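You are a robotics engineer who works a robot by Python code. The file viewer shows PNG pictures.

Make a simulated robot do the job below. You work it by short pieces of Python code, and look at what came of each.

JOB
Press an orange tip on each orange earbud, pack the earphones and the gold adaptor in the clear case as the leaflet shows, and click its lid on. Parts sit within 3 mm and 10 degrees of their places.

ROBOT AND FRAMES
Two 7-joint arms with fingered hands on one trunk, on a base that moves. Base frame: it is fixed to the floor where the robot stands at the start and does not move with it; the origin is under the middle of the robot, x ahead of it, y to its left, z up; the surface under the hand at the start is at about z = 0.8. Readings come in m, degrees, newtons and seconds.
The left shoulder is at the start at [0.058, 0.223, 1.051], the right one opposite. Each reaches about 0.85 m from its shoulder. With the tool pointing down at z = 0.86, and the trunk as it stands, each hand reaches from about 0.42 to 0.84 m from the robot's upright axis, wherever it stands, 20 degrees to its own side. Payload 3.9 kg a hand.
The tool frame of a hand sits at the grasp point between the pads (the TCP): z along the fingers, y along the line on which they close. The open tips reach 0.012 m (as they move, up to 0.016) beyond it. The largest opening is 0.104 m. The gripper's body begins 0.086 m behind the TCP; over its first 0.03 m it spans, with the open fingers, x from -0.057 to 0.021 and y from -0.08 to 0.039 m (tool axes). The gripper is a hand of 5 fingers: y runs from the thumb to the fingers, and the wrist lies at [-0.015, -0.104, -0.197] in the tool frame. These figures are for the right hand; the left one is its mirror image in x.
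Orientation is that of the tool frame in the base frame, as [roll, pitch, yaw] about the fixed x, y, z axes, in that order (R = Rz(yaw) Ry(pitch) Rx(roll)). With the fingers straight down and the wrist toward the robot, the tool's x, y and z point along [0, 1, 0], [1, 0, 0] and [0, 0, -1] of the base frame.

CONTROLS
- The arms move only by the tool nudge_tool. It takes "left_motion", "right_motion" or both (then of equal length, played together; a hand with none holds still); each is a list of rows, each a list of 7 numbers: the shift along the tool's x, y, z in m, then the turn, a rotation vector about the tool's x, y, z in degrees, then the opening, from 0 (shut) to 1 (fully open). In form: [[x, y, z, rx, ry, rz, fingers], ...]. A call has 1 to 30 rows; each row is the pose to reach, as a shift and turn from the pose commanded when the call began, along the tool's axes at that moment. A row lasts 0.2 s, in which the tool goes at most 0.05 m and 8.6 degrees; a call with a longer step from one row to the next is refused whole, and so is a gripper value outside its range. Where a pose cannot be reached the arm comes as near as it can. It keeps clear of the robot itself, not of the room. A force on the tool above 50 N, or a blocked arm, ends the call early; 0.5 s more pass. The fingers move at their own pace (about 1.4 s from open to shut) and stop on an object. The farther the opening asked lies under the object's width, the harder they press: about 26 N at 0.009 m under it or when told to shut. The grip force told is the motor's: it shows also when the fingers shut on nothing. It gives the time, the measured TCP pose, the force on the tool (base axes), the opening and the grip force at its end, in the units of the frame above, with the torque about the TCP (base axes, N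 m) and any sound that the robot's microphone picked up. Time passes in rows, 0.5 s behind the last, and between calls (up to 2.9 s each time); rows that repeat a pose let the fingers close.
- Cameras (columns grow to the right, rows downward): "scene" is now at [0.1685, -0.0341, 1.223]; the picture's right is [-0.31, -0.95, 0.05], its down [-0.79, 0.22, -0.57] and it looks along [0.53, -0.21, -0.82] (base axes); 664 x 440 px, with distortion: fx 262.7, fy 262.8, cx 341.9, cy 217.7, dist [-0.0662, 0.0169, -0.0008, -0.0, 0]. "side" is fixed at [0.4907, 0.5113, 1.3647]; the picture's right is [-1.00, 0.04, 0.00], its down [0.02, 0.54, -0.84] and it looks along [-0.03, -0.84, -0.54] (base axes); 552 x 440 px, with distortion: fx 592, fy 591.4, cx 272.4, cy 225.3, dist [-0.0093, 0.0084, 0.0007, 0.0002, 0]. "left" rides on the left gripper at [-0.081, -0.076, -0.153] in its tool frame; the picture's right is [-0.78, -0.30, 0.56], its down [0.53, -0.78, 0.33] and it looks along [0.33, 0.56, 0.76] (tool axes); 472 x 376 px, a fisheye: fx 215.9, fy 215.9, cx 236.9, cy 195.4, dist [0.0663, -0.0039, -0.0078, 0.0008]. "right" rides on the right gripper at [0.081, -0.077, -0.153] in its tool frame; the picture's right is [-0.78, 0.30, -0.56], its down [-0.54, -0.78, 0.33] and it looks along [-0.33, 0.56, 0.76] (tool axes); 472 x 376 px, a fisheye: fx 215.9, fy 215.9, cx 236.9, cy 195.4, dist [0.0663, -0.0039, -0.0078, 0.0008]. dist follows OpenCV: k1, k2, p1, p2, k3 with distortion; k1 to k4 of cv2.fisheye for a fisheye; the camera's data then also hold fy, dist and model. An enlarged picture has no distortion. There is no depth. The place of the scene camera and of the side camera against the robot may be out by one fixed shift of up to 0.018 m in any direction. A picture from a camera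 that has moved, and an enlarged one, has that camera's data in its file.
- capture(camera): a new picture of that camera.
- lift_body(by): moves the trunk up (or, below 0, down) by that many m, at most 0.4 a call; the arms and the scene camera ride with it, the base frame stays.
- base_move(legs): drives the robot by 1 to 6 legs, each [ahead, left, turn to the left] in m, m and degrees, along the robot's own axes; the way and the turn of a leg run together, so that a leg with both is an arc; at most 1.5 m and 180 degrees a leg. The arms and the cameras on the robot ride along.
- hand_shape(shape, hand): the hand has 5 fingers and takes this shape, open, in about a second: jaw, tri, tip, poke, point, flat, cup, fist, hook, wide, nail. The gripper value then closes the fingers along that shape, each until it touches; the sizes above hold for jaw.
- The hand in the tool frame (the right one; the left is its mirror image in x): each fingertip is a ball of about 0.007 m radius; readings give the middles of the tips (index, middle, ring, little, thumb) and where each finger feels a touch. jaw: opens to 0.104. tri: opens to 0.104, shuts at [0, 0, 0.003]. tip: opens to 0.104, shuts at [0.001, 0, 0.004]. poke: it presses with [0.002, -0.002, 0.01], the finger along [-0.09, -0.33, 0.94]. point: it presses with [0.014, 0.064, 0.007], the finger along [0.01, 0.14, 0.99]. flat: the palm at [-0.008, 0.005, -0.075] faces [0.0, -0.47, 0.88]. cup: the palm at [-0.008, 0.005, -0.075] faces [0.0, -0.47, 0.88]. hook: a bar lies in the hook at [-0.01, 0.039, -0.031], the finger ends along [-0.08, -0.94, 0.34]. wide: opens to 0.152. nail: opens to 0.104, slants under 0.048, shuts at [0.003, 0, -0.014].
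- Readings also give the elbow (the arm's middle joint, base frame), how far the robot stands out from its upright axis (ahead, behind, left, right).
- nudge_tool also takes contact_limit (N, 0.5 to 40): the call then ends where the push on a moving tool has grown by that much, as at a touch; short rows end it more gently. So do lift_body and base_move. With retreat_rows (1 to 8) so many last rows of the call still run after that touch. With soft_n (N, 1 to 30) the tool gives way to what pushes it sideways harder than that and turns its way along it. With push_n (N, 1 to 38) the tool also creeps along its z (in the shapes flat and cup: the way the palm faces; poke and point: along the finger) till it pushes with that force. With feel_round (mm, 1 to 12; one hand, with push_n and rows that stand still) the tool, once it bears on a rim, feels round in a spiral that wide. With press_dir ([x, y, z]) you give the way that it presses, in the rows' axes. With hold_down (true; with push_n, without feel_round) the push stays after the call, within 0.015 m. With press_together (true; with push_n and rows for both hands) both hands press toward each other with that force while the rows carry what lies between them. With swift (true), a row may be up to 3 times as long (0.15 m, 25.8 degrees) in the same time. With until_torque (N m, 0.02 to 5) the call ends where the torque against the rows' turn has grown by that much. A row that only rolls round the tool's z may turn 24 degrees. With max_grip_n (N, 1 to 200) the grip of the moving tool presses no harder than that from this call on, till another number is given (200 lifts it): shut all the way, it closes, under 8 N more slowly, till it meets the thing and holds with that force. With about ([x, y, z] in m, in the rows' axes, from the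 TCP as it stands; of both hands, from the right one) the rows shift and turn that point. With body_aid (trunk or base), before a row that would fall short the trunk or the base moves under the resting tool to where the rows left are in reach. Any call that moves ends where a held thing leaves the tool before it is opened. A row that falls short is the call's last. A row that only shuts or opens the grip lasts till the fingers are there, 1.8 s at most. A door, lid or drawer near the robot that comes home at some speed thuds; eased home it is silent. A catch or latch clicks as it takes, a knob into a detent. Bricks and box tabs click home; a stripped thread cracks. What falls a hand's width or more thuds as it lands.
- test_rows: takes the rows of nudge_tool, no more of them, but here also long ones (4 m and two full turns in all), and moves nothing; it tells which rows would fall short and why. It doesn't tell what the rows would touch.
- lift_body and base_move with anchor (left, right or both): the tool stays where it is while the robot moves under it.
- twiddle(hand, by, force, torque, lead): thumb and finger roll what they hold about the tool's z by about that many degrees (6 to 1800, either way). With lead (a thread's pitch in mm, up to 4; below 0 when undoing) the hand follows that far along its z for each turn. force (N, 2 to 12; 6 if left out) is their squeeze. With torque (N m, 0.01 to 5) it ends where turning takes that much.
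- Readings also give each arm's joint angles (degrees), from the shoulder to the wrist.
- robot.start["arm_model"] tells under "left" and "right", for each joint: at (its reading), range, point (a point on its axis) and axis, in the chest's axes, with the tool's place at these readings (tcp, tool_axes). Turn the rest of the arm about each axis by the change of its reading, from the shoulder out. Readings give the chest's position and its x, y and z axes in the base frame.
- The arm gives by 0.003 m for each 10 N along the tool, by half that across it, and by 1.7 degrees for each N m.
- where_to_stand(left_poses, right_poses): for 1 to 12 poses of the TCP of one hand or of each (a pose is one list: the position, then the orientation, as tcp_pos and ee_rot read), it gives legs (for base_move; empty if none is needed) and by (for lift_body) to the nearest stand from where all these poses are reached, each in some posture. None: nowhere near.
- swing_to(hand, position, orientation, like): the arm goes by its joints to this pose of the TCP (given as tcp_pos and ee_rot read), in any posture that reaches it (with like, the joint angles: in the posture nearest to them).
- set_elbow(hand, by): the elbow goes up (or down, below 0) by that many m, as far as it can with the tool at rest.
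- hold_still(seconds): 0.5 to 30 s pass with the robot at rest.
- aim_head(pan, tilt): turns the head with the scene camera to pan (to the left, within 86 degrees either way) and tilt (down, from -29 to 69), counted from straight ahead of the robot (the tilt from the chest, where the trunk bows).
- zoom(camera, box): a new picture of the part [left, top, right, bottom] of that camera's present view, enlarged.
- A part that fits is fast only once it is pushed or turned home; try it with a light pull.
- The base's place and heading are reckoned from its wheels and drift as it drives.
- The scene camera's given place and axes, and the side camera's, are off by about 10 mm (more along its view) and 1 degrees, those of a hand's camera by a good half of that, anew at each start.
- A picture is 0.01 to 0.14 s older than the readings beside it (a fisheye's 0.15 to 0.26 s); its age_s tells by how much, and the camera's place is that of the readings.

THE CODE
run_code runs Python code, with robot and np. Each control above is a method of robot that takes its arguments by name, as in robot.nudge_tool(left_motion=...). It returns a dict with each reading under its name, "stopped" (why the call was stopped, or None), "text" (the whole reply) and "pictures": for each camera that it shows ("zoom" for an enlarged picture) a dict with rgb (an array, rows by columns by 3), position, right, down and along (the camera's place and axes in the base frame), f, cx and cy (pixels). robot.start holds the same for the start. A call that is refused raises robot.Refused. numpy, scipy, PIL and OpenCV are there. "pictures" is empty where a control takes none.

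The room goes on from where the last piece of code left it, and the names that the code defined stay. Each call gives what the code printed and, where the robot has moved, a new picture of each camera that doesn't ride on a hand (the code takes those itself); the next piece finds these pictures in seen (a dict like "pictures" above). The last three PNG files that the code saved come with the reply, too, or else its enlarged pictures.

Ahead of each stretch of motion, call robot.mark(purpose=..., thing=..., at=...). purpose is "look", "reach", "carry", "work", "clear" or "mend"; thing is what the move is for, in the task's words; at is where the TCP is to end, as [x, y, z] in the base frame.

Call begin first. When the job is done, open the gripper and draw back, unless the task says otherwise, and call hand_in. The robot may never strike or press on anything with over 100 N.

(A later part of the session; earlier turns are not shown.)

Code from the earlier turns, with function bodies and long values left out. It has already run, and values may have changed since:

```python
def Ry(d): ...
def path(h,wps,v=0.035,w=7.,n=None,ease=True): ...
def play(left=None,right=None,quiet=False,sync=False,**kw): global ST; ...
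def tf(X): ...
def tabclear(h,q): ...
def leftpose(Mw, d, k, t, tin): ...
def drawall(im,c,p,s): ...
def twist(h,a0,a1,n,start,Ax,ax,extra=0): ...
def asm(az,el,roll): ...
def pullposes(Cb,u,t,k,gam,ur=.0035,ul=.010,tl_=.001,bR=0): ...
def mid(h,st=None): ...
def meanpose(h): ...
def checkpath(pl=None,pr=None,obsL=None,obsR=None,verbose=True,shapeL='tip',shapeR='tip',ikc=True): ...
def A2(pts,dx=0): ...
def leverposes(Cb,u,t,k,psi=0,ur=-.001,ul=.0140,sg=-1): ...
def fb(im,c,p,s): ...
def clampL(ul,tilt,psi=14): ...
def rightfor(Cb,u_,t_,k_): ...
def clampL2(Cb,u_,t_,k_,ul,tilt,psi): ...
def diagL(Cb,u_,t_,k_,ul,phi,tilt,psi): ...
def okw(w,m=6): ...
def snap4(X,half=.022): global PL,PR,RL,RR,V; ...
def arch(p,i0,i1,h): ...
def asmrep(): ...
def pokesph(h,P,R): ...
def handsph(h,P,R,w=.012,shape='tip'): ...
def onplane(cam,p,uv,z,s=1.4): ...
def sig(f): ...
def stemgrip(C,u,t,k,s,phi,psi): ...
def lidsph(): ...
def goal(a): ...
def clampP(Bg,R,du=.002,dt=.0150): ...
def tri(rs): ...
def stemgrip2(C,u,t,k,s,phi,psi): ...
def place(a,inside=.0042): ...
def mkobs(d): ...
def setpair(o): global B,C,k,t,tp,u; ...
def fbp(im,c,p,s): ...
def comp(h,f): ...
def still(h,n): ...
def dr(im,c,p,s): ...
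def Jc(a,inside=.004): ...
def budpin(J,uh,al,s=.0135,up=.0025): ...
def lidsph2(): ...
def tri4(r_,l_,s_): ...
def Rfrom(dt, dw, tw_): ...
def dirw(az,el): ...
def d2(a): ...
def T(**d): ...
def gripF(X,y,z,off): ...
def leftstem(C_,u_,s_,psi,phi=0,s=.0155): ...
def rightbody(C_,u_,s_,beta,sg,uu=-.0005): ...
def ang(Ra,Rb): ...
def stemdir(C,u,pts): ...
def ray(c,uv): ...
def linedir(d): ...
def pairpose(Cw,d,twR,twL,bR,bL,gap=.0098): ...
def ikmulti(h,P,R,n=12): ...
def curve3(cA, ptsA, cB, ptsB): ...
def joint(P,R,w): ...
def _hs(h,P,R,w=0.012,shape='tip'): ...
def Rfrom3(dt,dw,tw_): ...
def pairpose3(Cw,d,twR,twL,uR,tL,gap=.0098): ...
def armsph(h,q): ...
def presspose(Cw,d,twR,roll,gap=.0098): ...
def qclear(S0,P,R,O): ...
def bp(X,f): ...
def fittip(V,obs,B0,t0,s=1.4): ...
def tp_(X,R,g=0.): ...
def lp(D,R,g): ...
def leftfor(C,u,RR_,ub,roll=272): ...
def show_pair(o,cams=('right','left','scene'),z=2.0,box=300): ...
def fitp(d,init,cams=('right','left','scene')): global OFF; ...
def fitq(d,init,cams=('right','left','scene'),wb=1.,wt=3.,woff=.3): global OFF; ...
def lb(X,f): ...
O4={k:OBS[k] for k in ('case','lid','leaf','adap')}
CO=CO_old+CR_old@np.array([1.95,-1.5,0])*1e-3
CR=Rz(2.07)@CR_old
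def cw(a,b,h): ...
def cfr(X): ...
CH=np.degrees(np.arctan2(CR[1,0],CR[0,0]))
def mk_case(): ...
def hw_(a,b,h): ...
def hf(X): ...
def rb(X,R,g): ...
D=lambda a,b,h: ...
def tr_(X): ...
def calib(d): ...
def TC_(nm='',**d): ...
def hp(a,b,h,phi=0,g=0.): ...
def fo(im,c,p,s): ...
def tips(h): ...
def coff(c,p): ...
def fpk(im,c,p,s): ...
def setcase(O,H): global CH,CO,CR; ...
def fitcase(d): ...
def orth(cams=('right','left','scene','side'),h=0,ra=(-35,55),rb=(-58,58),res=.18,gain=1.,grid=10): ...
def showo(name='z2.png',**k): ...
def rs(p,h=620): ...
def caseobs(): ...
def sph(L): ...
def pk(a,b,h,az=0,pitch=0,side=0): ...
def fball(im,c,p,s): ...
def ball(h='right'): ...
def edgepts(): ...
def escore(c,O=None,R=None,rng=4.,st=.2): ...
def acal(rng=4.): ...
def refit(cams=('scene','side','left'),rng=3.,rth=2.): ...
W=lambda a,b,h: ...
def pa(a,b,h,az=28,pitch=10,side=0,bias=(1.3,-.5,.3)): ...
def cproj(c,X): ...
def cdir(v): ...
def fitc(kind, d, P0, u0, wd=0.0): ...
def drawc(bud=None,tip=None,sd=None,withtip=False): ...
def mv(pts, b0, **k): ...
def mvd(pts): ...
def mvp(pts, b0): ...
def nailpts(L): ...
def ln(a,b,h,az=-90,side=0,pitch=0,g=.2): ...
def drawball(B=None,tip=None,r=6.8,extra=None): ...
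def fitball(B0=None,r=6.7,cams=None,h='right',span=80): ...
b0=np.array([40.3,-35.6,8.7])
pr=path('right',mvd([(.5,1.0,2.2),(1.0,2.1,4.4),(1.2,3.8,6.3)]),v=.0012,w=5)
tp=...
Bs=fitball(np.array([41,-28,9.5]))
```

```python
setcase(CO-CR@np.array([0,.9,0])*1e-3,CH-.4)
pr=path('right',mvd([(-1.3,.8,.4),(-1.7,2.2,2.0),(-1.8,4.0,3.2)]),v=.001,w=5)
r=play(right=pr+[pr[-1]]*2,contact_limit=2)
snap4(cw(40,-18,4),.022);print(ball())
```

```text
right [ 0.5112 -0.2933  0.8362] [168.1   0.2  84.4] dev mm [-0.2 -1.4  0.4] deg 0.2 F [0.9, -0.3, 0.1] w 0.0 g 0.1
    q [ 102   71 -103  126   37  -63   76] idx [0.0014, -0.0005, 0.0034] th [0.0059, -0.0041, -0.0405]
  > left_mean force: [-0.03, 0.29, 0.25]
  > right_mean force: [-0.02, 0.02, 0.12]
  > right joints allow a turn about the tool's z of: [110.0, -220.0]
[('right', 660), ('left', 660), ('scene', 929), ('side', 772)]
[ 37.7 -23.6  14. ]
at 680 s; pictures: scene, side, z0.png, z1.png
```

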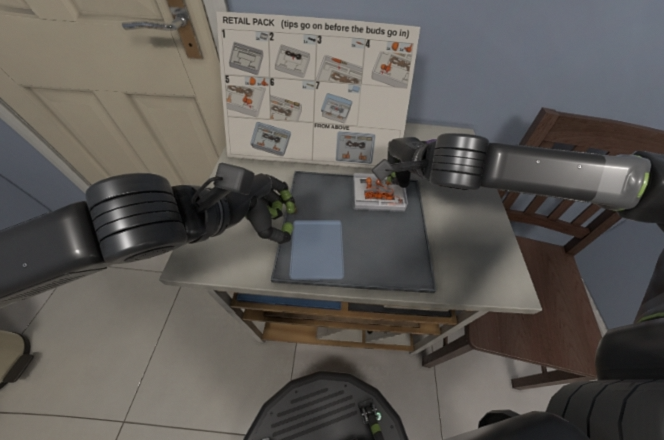

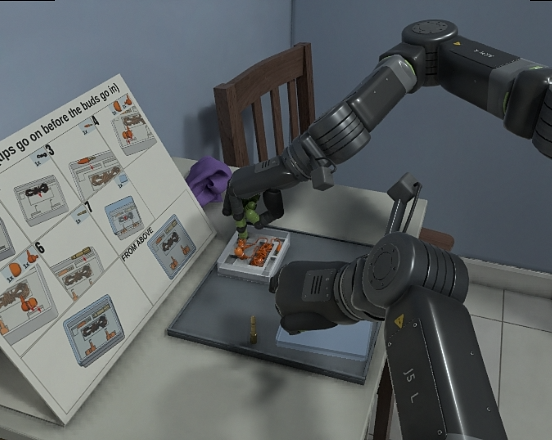

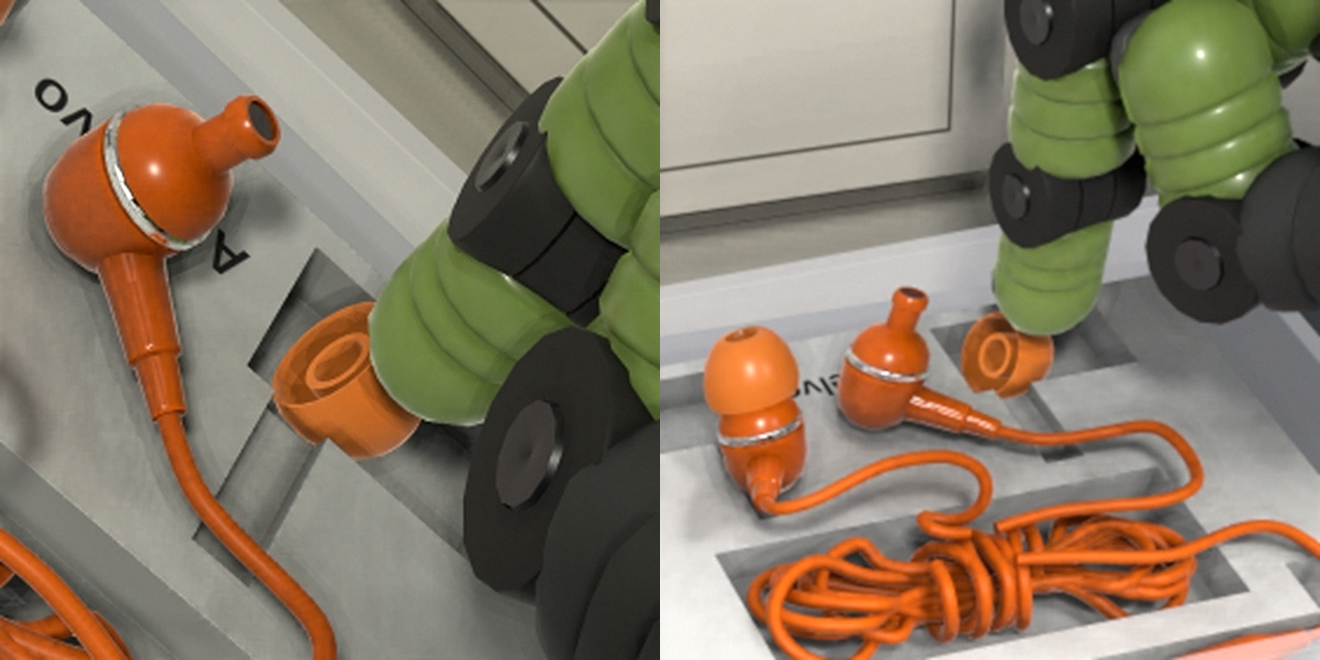

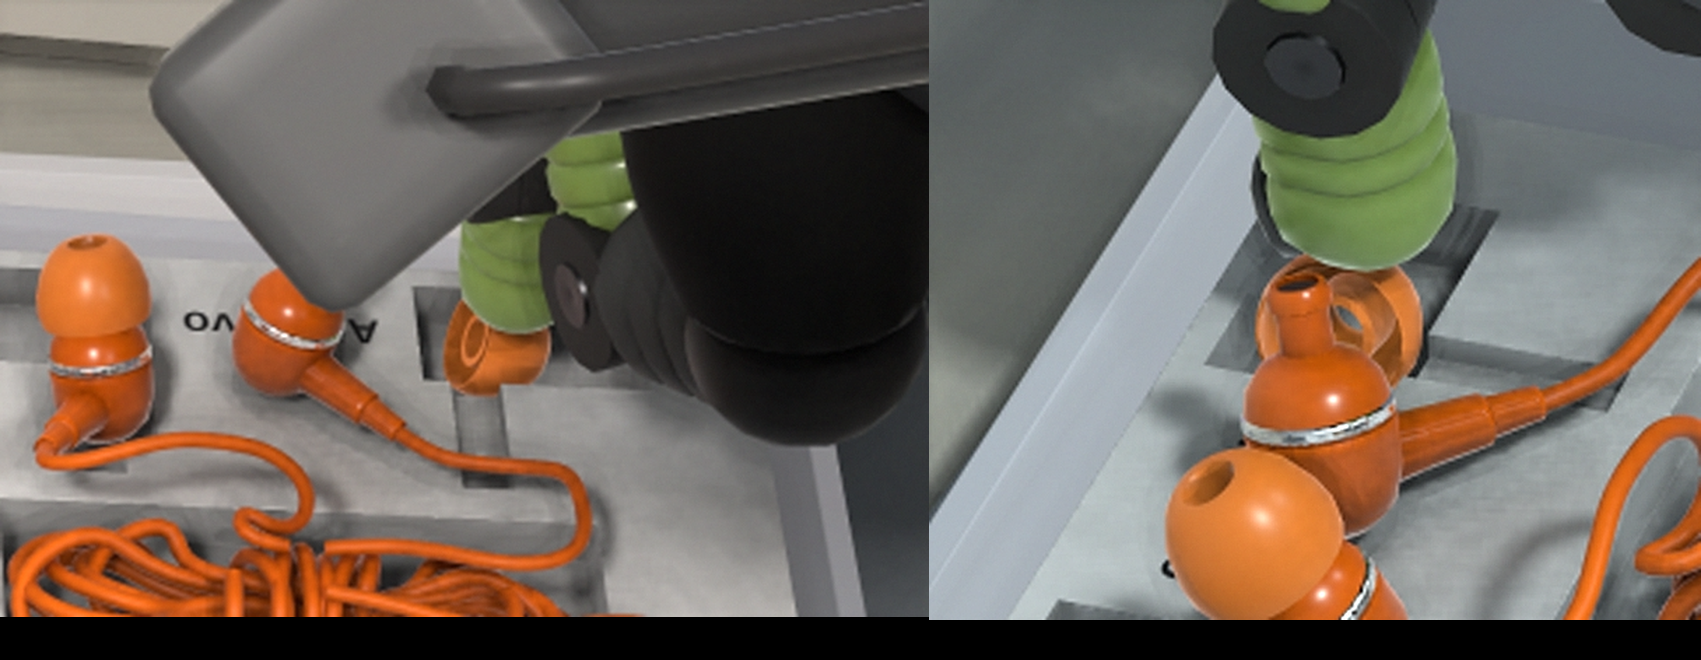

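```python
pts=[pk(37.7,-31,14.5,8,15),pk(37.5,-36,12.5,0,20),pk(37.6,-36.3,9.8,0,20)]
pr=path('right',pts,v=.005,w=6)
checkpath(None,pr,None,dict(O4),shapeL='nail',shapeR='poke')
r=play(right=pr+[pr[-1]]*2)
snap4(cw(20,-10,0),.05);refit();snap4(cw(40,-26,3),.022);Bs=fitball(ball()+np.array([2.5,-.5,-1]));drawball(Bs,r=6.6)
```

```text
5 rows {'r-case': (4.4, 4), 'r-lid': (115.4, 4), 'r-leaf': (44.5, 4), 'r-adap': (145.7, 4), 'r-low': (14.6, 4), 'r-ikerr': (-0.0, 4), 'r-margin': (13.3, 4), 'r-tab': (134.0, 4), 'hands': (104.2, 4)} {'left': [82, 33, -74, 126, 51, -64, 90], 'right': [78, 69, -82, 131, 20, -80, 88]}
right [ 0.5073 -0.3071  0.8336] [160.1   0.   71.2] dev mm [ 0.8 -1.1  0.9] deg 0.2 F [-0.6, 0.1, 0.8] w 0.0 g 0.1
    q [  97   69 -102  131   22  -78   94] idx [0.0014, -0.0005, 0.0034] th [0.0059, -0.0041, -0.0405]
  > left_mean force: [0.27, 0.13, -0.1]
  > right_mean force: [-0.15, -0.25, 0.48]
  > right joints allow a turn about the tool's z of: [80.0, -250.0]
[('right', 660), ('left', 660), ('scene', 929), ('side', 772)]
case moved [0.27 0.93 0.77] score 252 CH -18.2
offsets right [1.4 0.6] (49) | left [-0.2  0.6] (73) | scene [-1.2  0. ] (73) | side [0.2 0.2] (88)
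[('right', 660), ('left', 660), ('scene', 929), ('side', 772)]
ball seen [ 37.8 -38.7  11. ] r 6.7 kin [ 36.7 -39.6  11.6] n {'right': 5, 'left': 8, 'scene': 0, 'side': 13} rms 0.20
[('right', 660), ('left', 660), ('scene', 929), ('side', 772)]
at 682 s; pictures: scene, side, z0.png, z1.png
```

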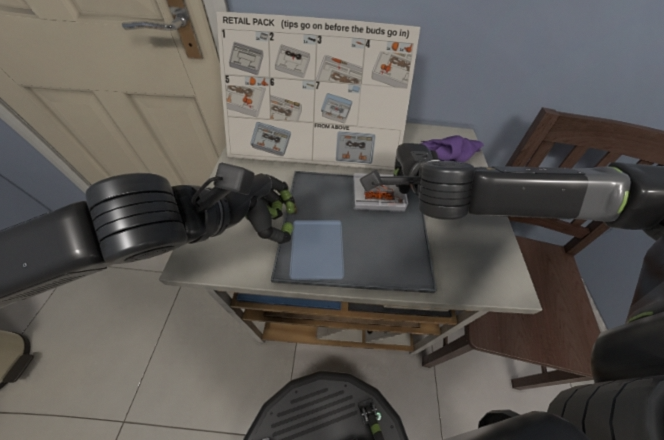

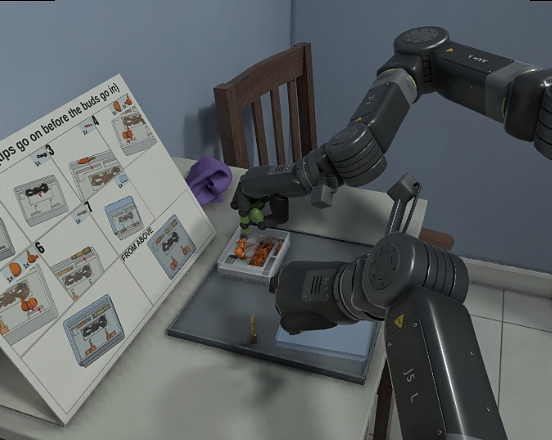

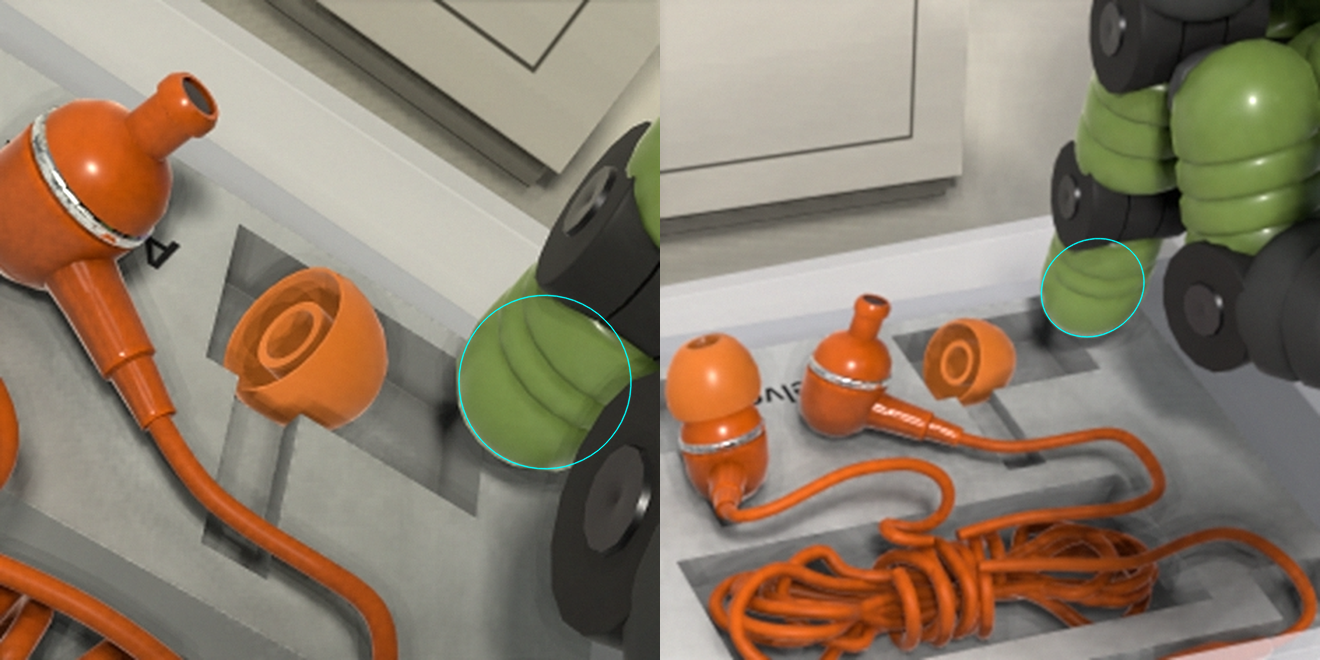

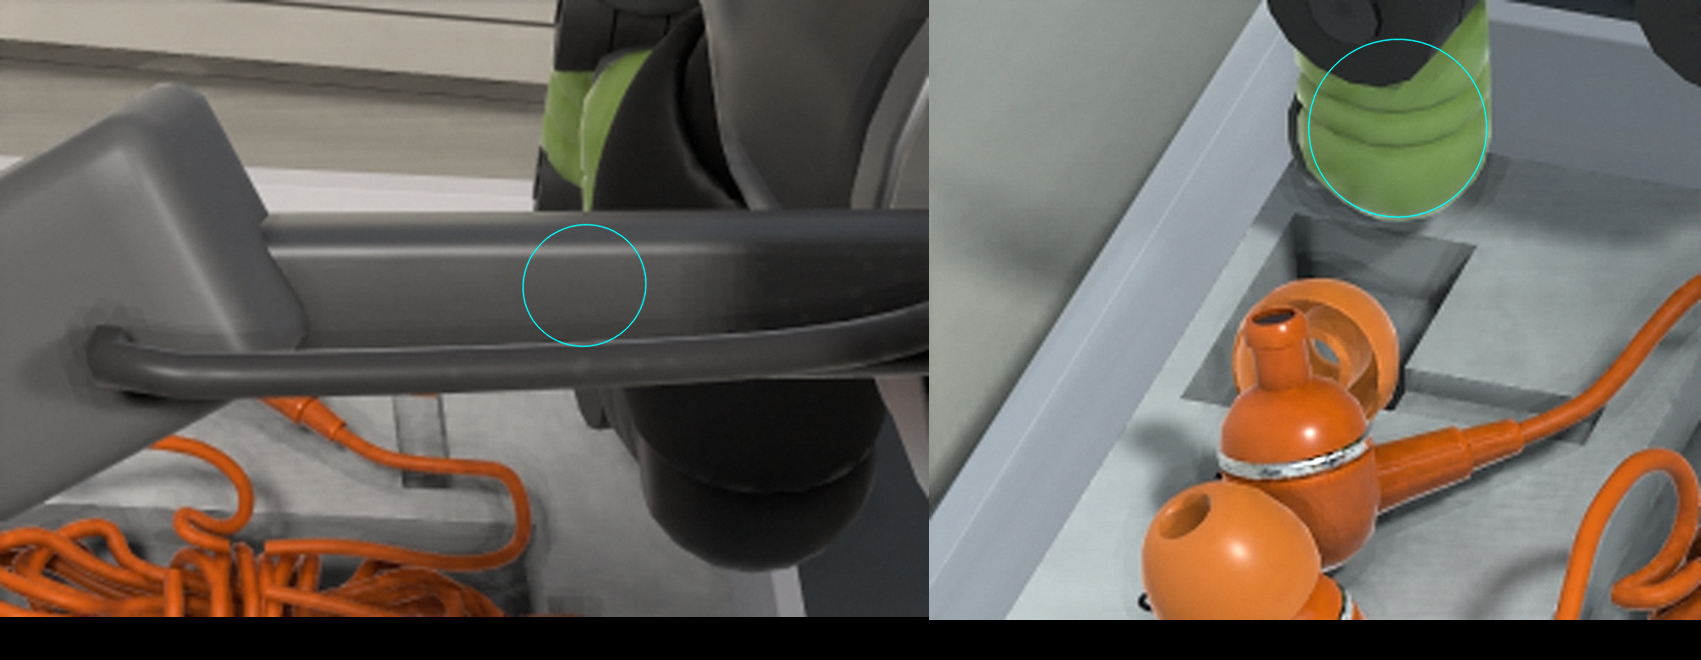

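```python
tp=fitc('tip',{'right':{'sil':[(224,360),(235,320),(270,280),(315,267),(355,285),(382,330),(385,375),(365,410)],'basering':[(330,272),(338,310),(320,355),(280,383)]},
'left':{'sil':[(923,365),(935,332),(965,319),(1000,328),(1015,355),(1005,383)],'basering':[(975,325),(985,355),(975,385)]},
'side':{'sil':[(1233,355),(1245,310),(1290,281),(1345,285),(1385,315),(1399,360)]}},(39.2,-21,1),(0.1,-.94,-.35))
b0=np.array([37.8,-38.7,11.])
pr=path('right',mv([(39.8,-37.2,7.3),(39.9,-35.5,5.1),(39.9,-33.3,4.4),(39.9,-30.6,5.0)],b0),v=.002,w=5)
r=play(right=pr+[pr[-1]]*2,contact_limit=1.5)
snap4(cw(40,-21,3),.022);Bs=fitball(np.array([39.8,-31.5,5]),cams=('right','left','side'));drawball(Bs,r=6.6)
```

```text
tip [ 38.9 -21.2   1.1] [ 0.045 -0.944 -0.326] rms 1.6
right [ 0.5087 -0.305   0.8283] [160.2   0.   71.2] dev mm [0. 0. 0.] deg 0.0 F [0.3, -0.6, 0.4] w 0.0 g 0.0
    q [  99   68 -105  131   21  -77   96] idx [0.0014, -0.0005, 0.0034] th [0.0059, -0.0041, -0.0405]
  > right joints allow a turn about the tool's z of: [80.0, -250.0]
  > stopped in row 7 (right hand): the force on the tool changed by as much as was asked; the commanded pose now lies on the row's line, as far along as the tool got
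STOPPED stopped in row 7 (right hand): the force on the tool changed by as much as was asked; the commanded pose now lies on the row's line, as far along as the tool got
[('right', 660), ('left', 660), ('scene', 929), ('side', 772)]
ball seen [ 28.  -26.9  12.6] r 6.7 kin [ 39.1 -34.2   5.5] n {'right': 0, 'left': 0, 'side': 1} rms 0.01
[('right', 660), ('left', 660), ('scene', 929), ('side', 772)]
at 684 s; pictures: scene, side, z0.png, z1.png
```

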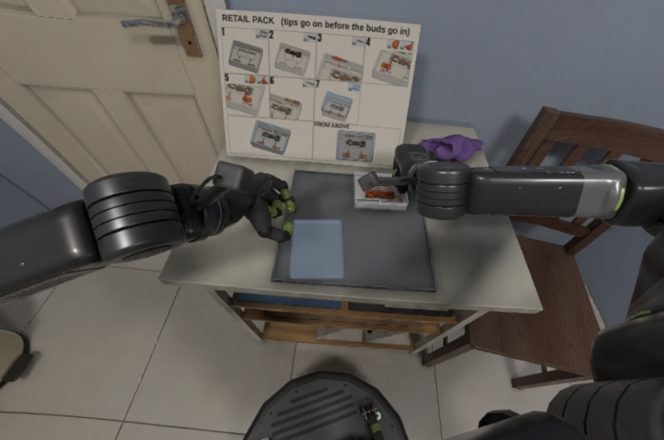

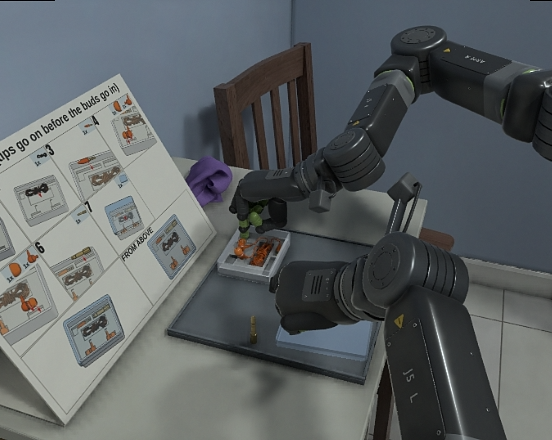

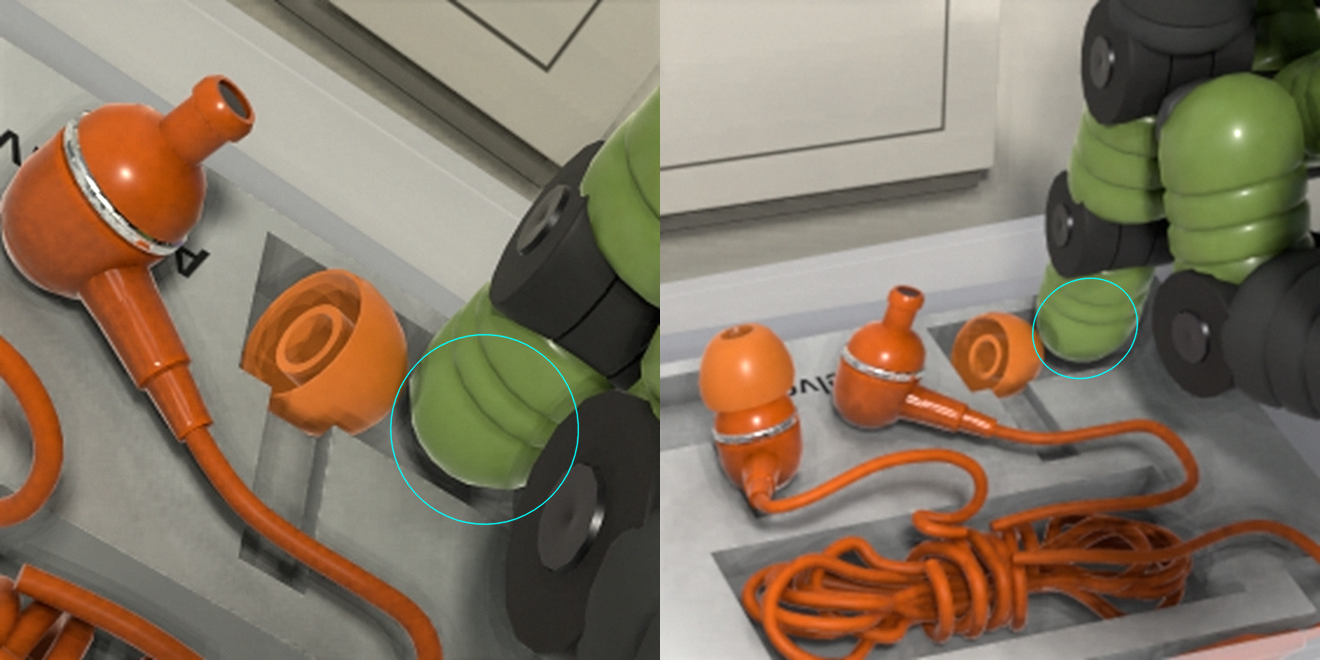

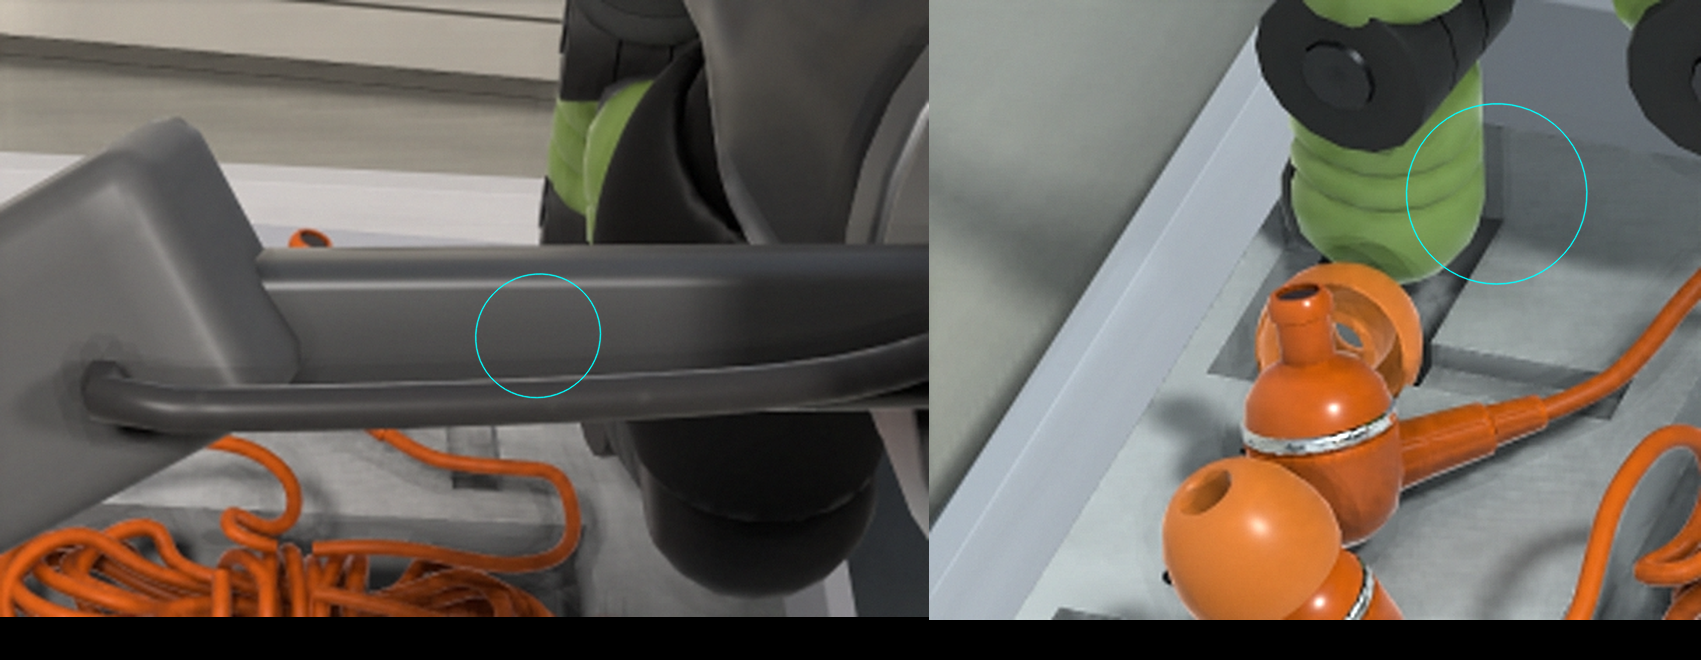

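```python
Bs=fitball(np.array([39.8,-36,5.5]),cams=('right','left','side'))
pr=path('right',mvd([(0,2.5,-.7),(0,5.0,-.2)]),v=.0016,w=5)
r=play(right=pr+[pr[-1]]*2,contact_limit=3)
snap4(cw(40,-21,3),.022);Bs=fitball(Bs+np.array([0,4.5,-.3]),cams=('right','left','side'));drawball(Bs,r=6.6)
```

```text
ball seen [ 27.7 -26.2  12. ] r 6.7 kin [ 39.1 -34.2   5.5] n {'right': 0, 'left': 0, 'side': 1} rms 0.00
right [ 0.5103 -0.3006  0.8275] [160.2   0.   71.2] dev mm [ 0.  -0.4 -0.6] deg 0.0 F [0.1, 0.1, -0.6] w 0.0 g 0.0
    q [  99   67 -105  130   21  -78   96] idx [0.0014, -0.0005, 0.0034] th [0.0059, -0.0041, -0.0405]
  > left_mean force: [0.11, -0.14, -0.02]
  > right_mean force: [-0.11, 0.25, 0.01]
  > right joints allow a turn about the tool's z of: [80.0, -250.0]
[('right', 660), ('left', 660), ('scene', 929), ('side', 772)]
ball seen [ 38.6 -27.7   5.6] r 6.7 kin [ 38.8 -30.2   4.8] n {'right': 2, 'left': 0, 'side': 2} rms 0.04
[('right', 660), ('left', 660), ('scene', 929), ('side', 772)]
at 685 s; pictures: scene, side, z0.png, z1.png
```

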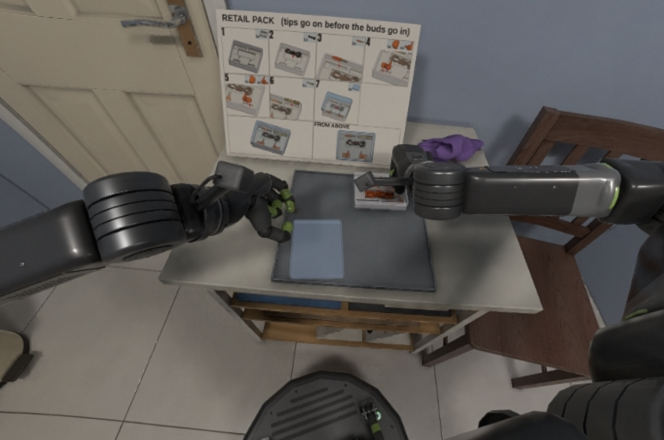

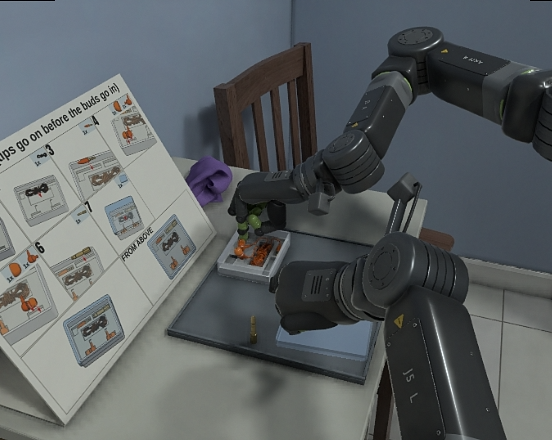

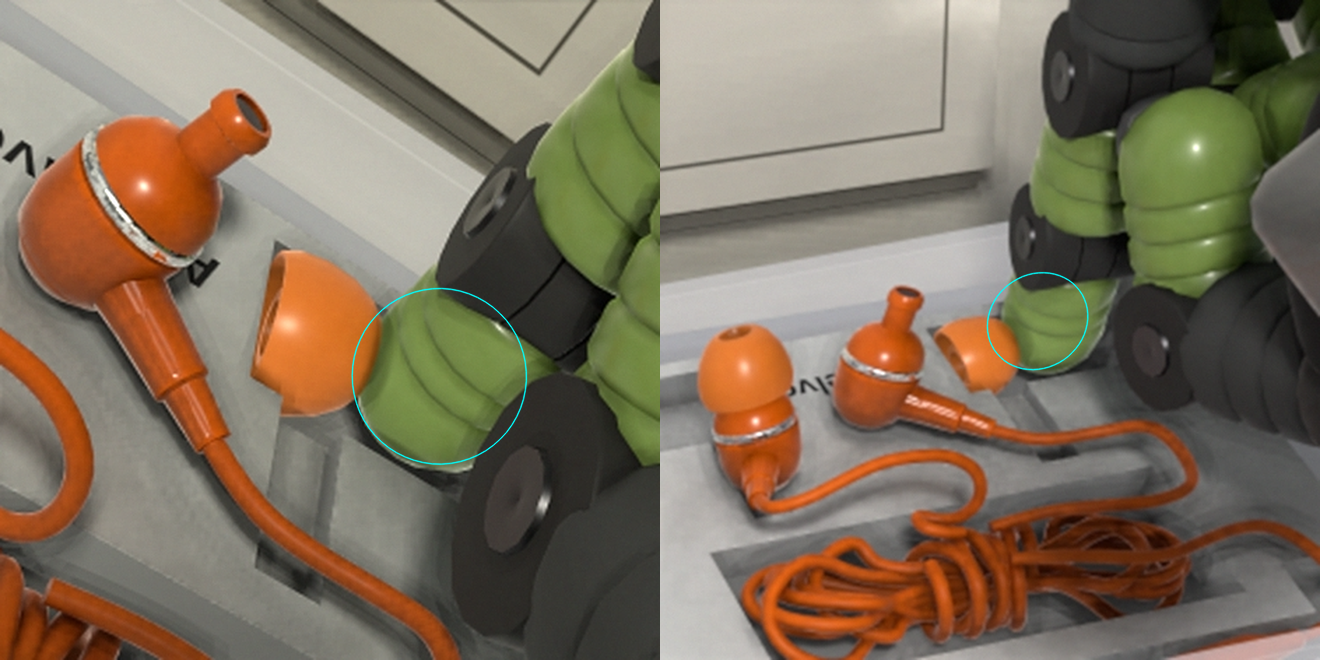

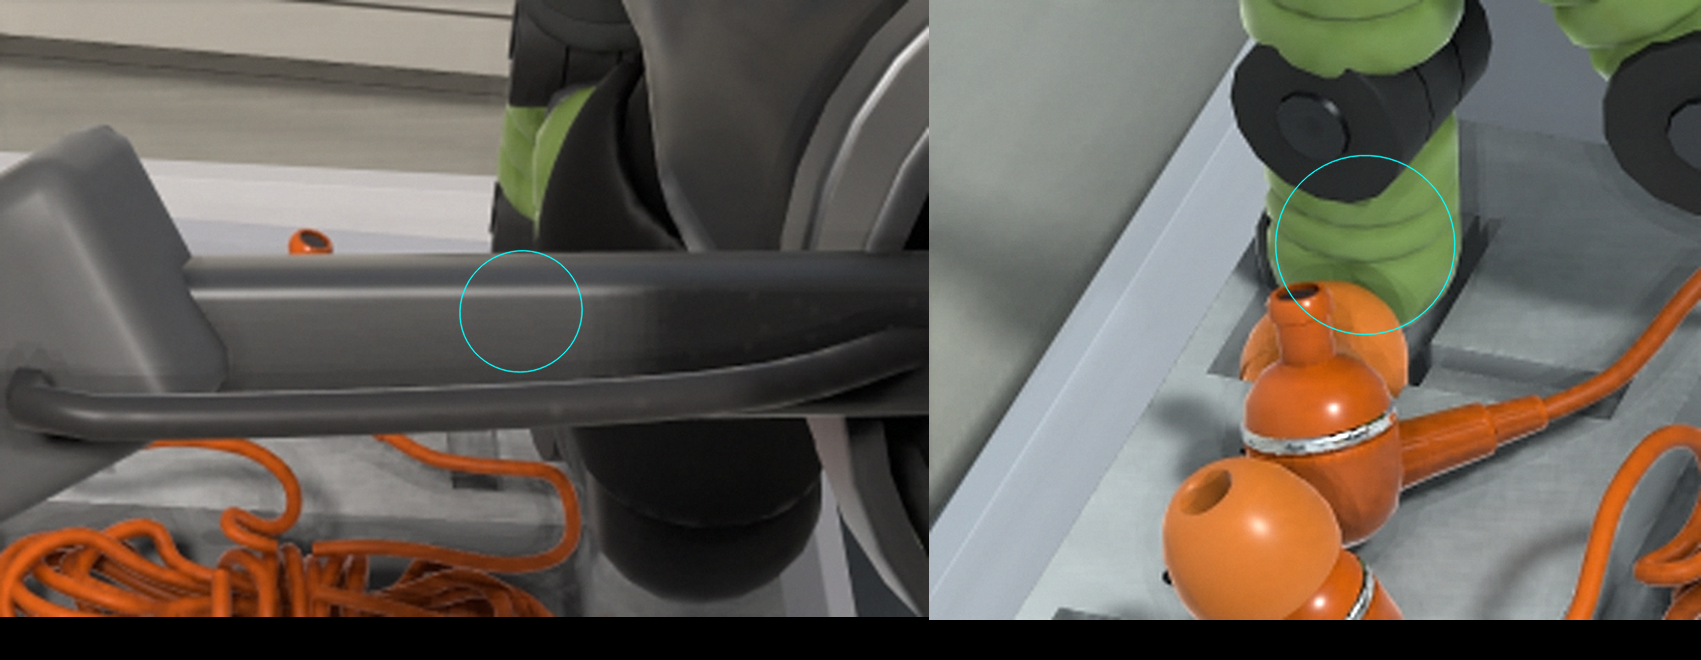

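```python
pr=path('right',mvd([(0,2.0,.4),(0,3.4,2.9),(0,5.7,5.8),(0,8.3,7.9)]),v=.0022,w=5)
r=play(right=pr+[pr[-1]]*1,contact_limit=3.5)
snap4(cw(40,-18,5),.022);print(ball())
```

```text
right [ 0.5136 -0.2909  0.8343] [160.2   0.   71.2] dev mm [ 0.8  1.5 -1.7] deg 0.0 F [0.2, -0.1, 0.7] w 0.0 g 0.0
    q [  99   66 -104  130   23  -80   96] idx [0.0033, 0.0, 0.0028] th [0.0059, -0.0041, -0.0405]
  > right joints allow a turn about the tool's z of: [80.0, -250.0]
[('right', 660), ('left', 660), ('scene', 929), ('side', 772)]
[ 39.3 -22.8  12.4]
at 687 s; pictures: scene, side, z0.png, z1.png
```

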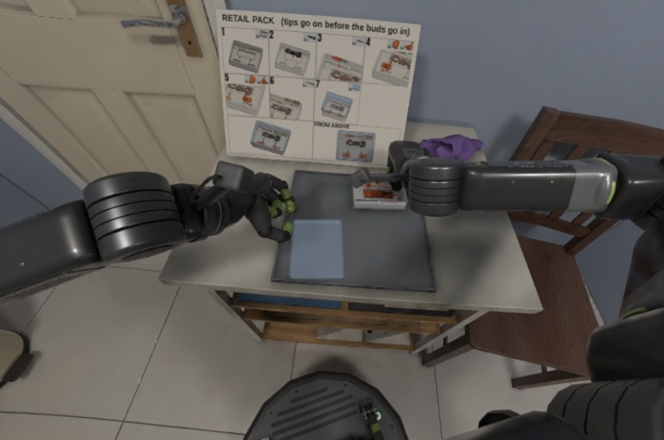

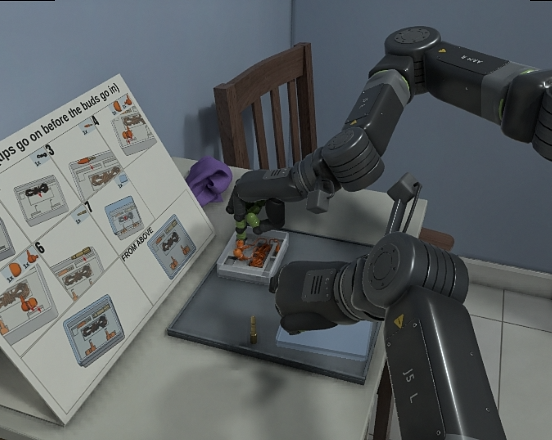

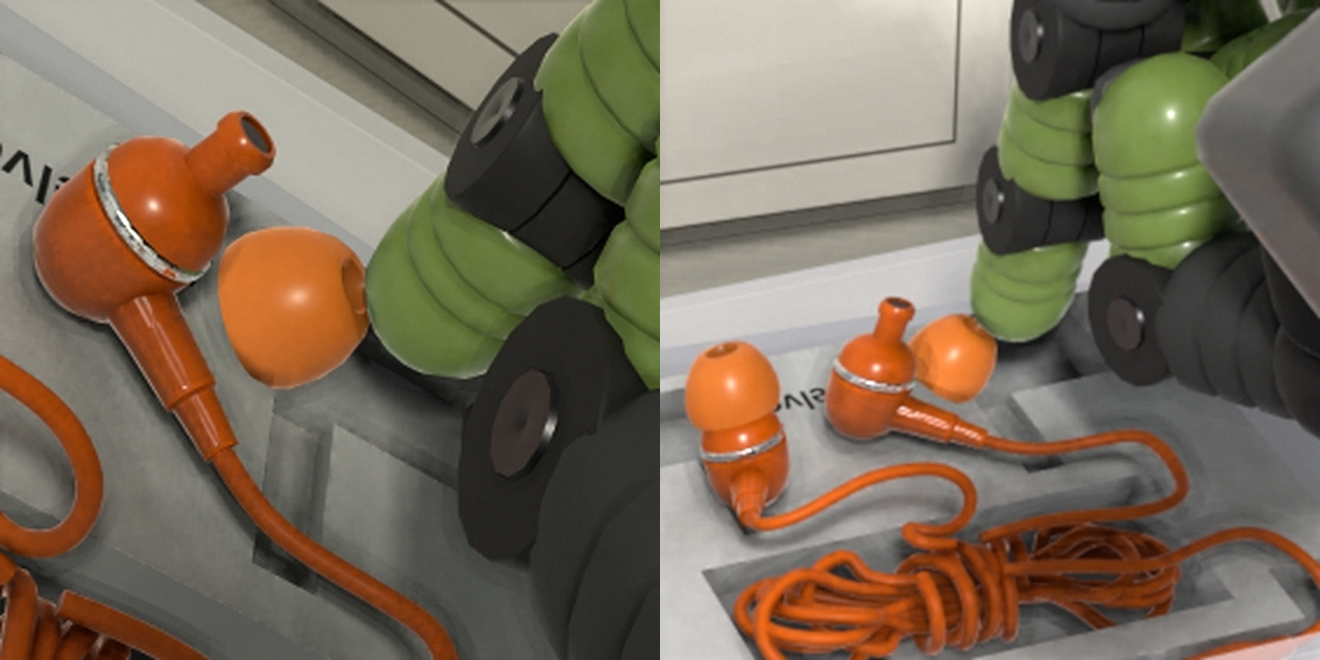

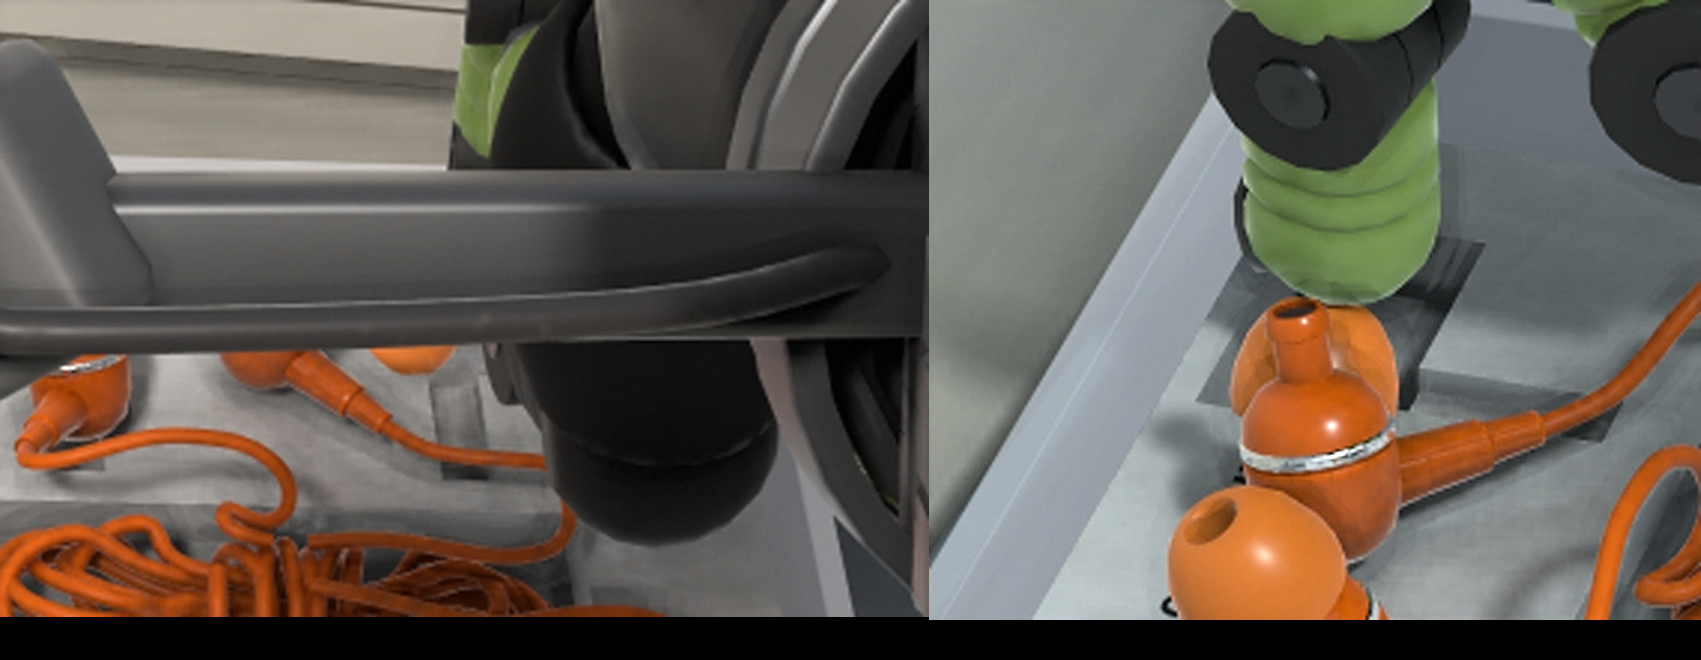

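```python
snap4(cw(20,-10,0),.05);refit();snap4(cw(40,-18,5),.022)
```

```text
[('right', 660), ('left', 660), ('scene', 929), ('side', 772)]
case moved [0.73 2.47 1.07] score 229 CH -17.1
offsets right [ 1.4 -0.2] (58) | left [-0.2  0.8] (65) | scene [-1.2  0. ] (70) | side [0.  0.2] (84)
[('right', 660), ('left', 660), ('scene', 929), ('side', 772)]
at 687 s; pictures: z0.png, z1.png
```

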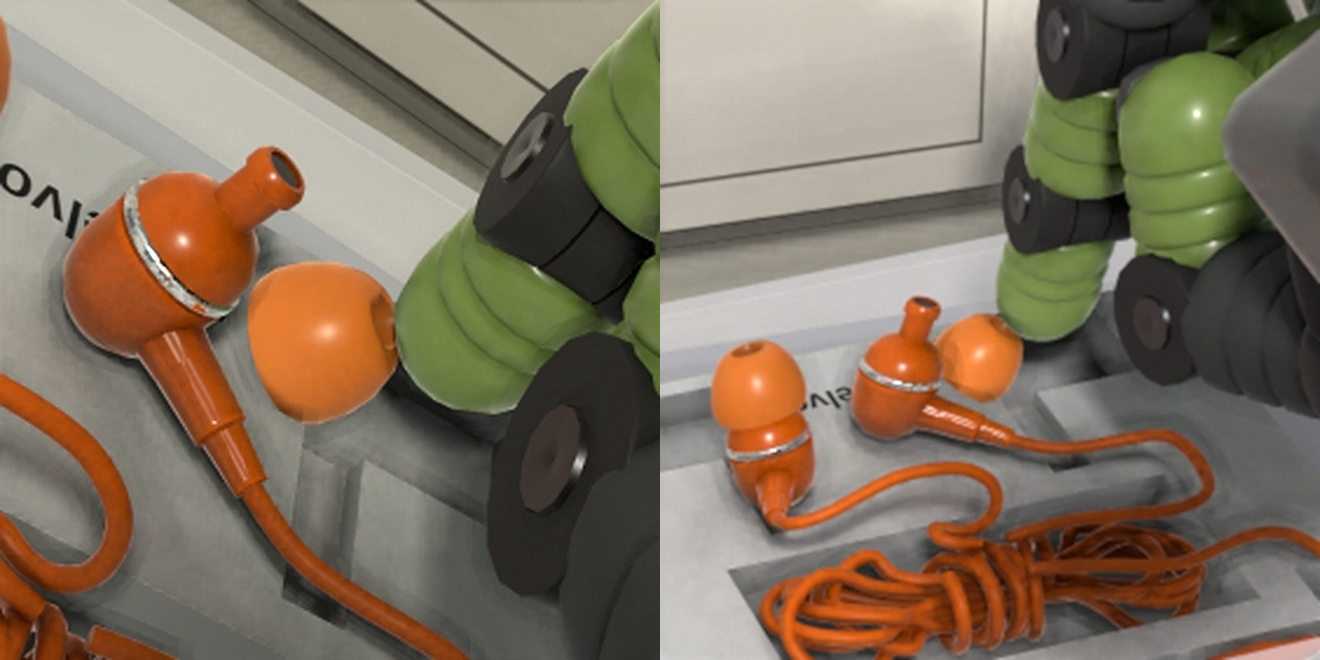

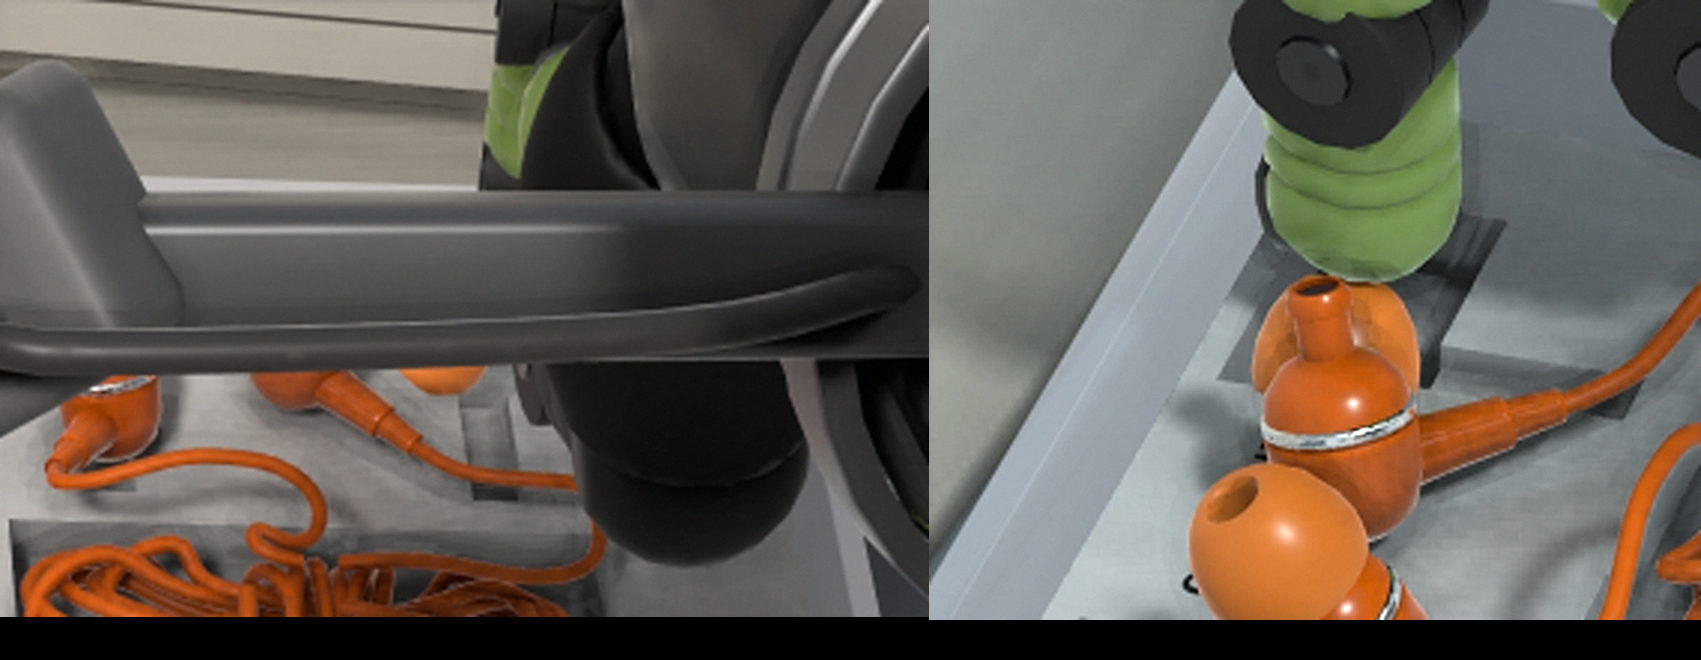

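```python
tp=fitc('tip',{'right':{'hole':[(383,318)],'sil':[(248,330),(253,290),(275,267),(320,262),(360,272),(395,370),(360,403),(315,422),(280,410),(258,375)]},
'left':{'hole':[(1003,325)],'sil':[(950,328),(975,314),(1022,350),(1018,380),(1000,398),(975,399),(950,385)]},
'side':{'sil':[(1252,375),(1256,335),(1280,298),(1385,287),(1410,315),(1420,365)]}},(39.5,-15,0),(0,-.4,.92))
Bs=fitball(np.array([39.5,-25,11.5]),cams=('right','left','side'));drawball(Bs,tip=tp)
print(tf(CO),CH)
```

```text
tip [ 37.6 -14.6   1.7] [-0.022 -0.405  0.914] rms 2.08
ball seen [ 39.4 -24.8  13.4] r 6.7 kin [ 38.1 -26.   12.4] n {'right': 1, 'left': 2, 'side': 2} rms 0.12
[('right', 660), ('left', 660), ('scene', 929), ('side', 772)]
[ 56.  -96.7   6.2] -17.083783196280535
at 687 s; pictures: z0.png, z1.png
```

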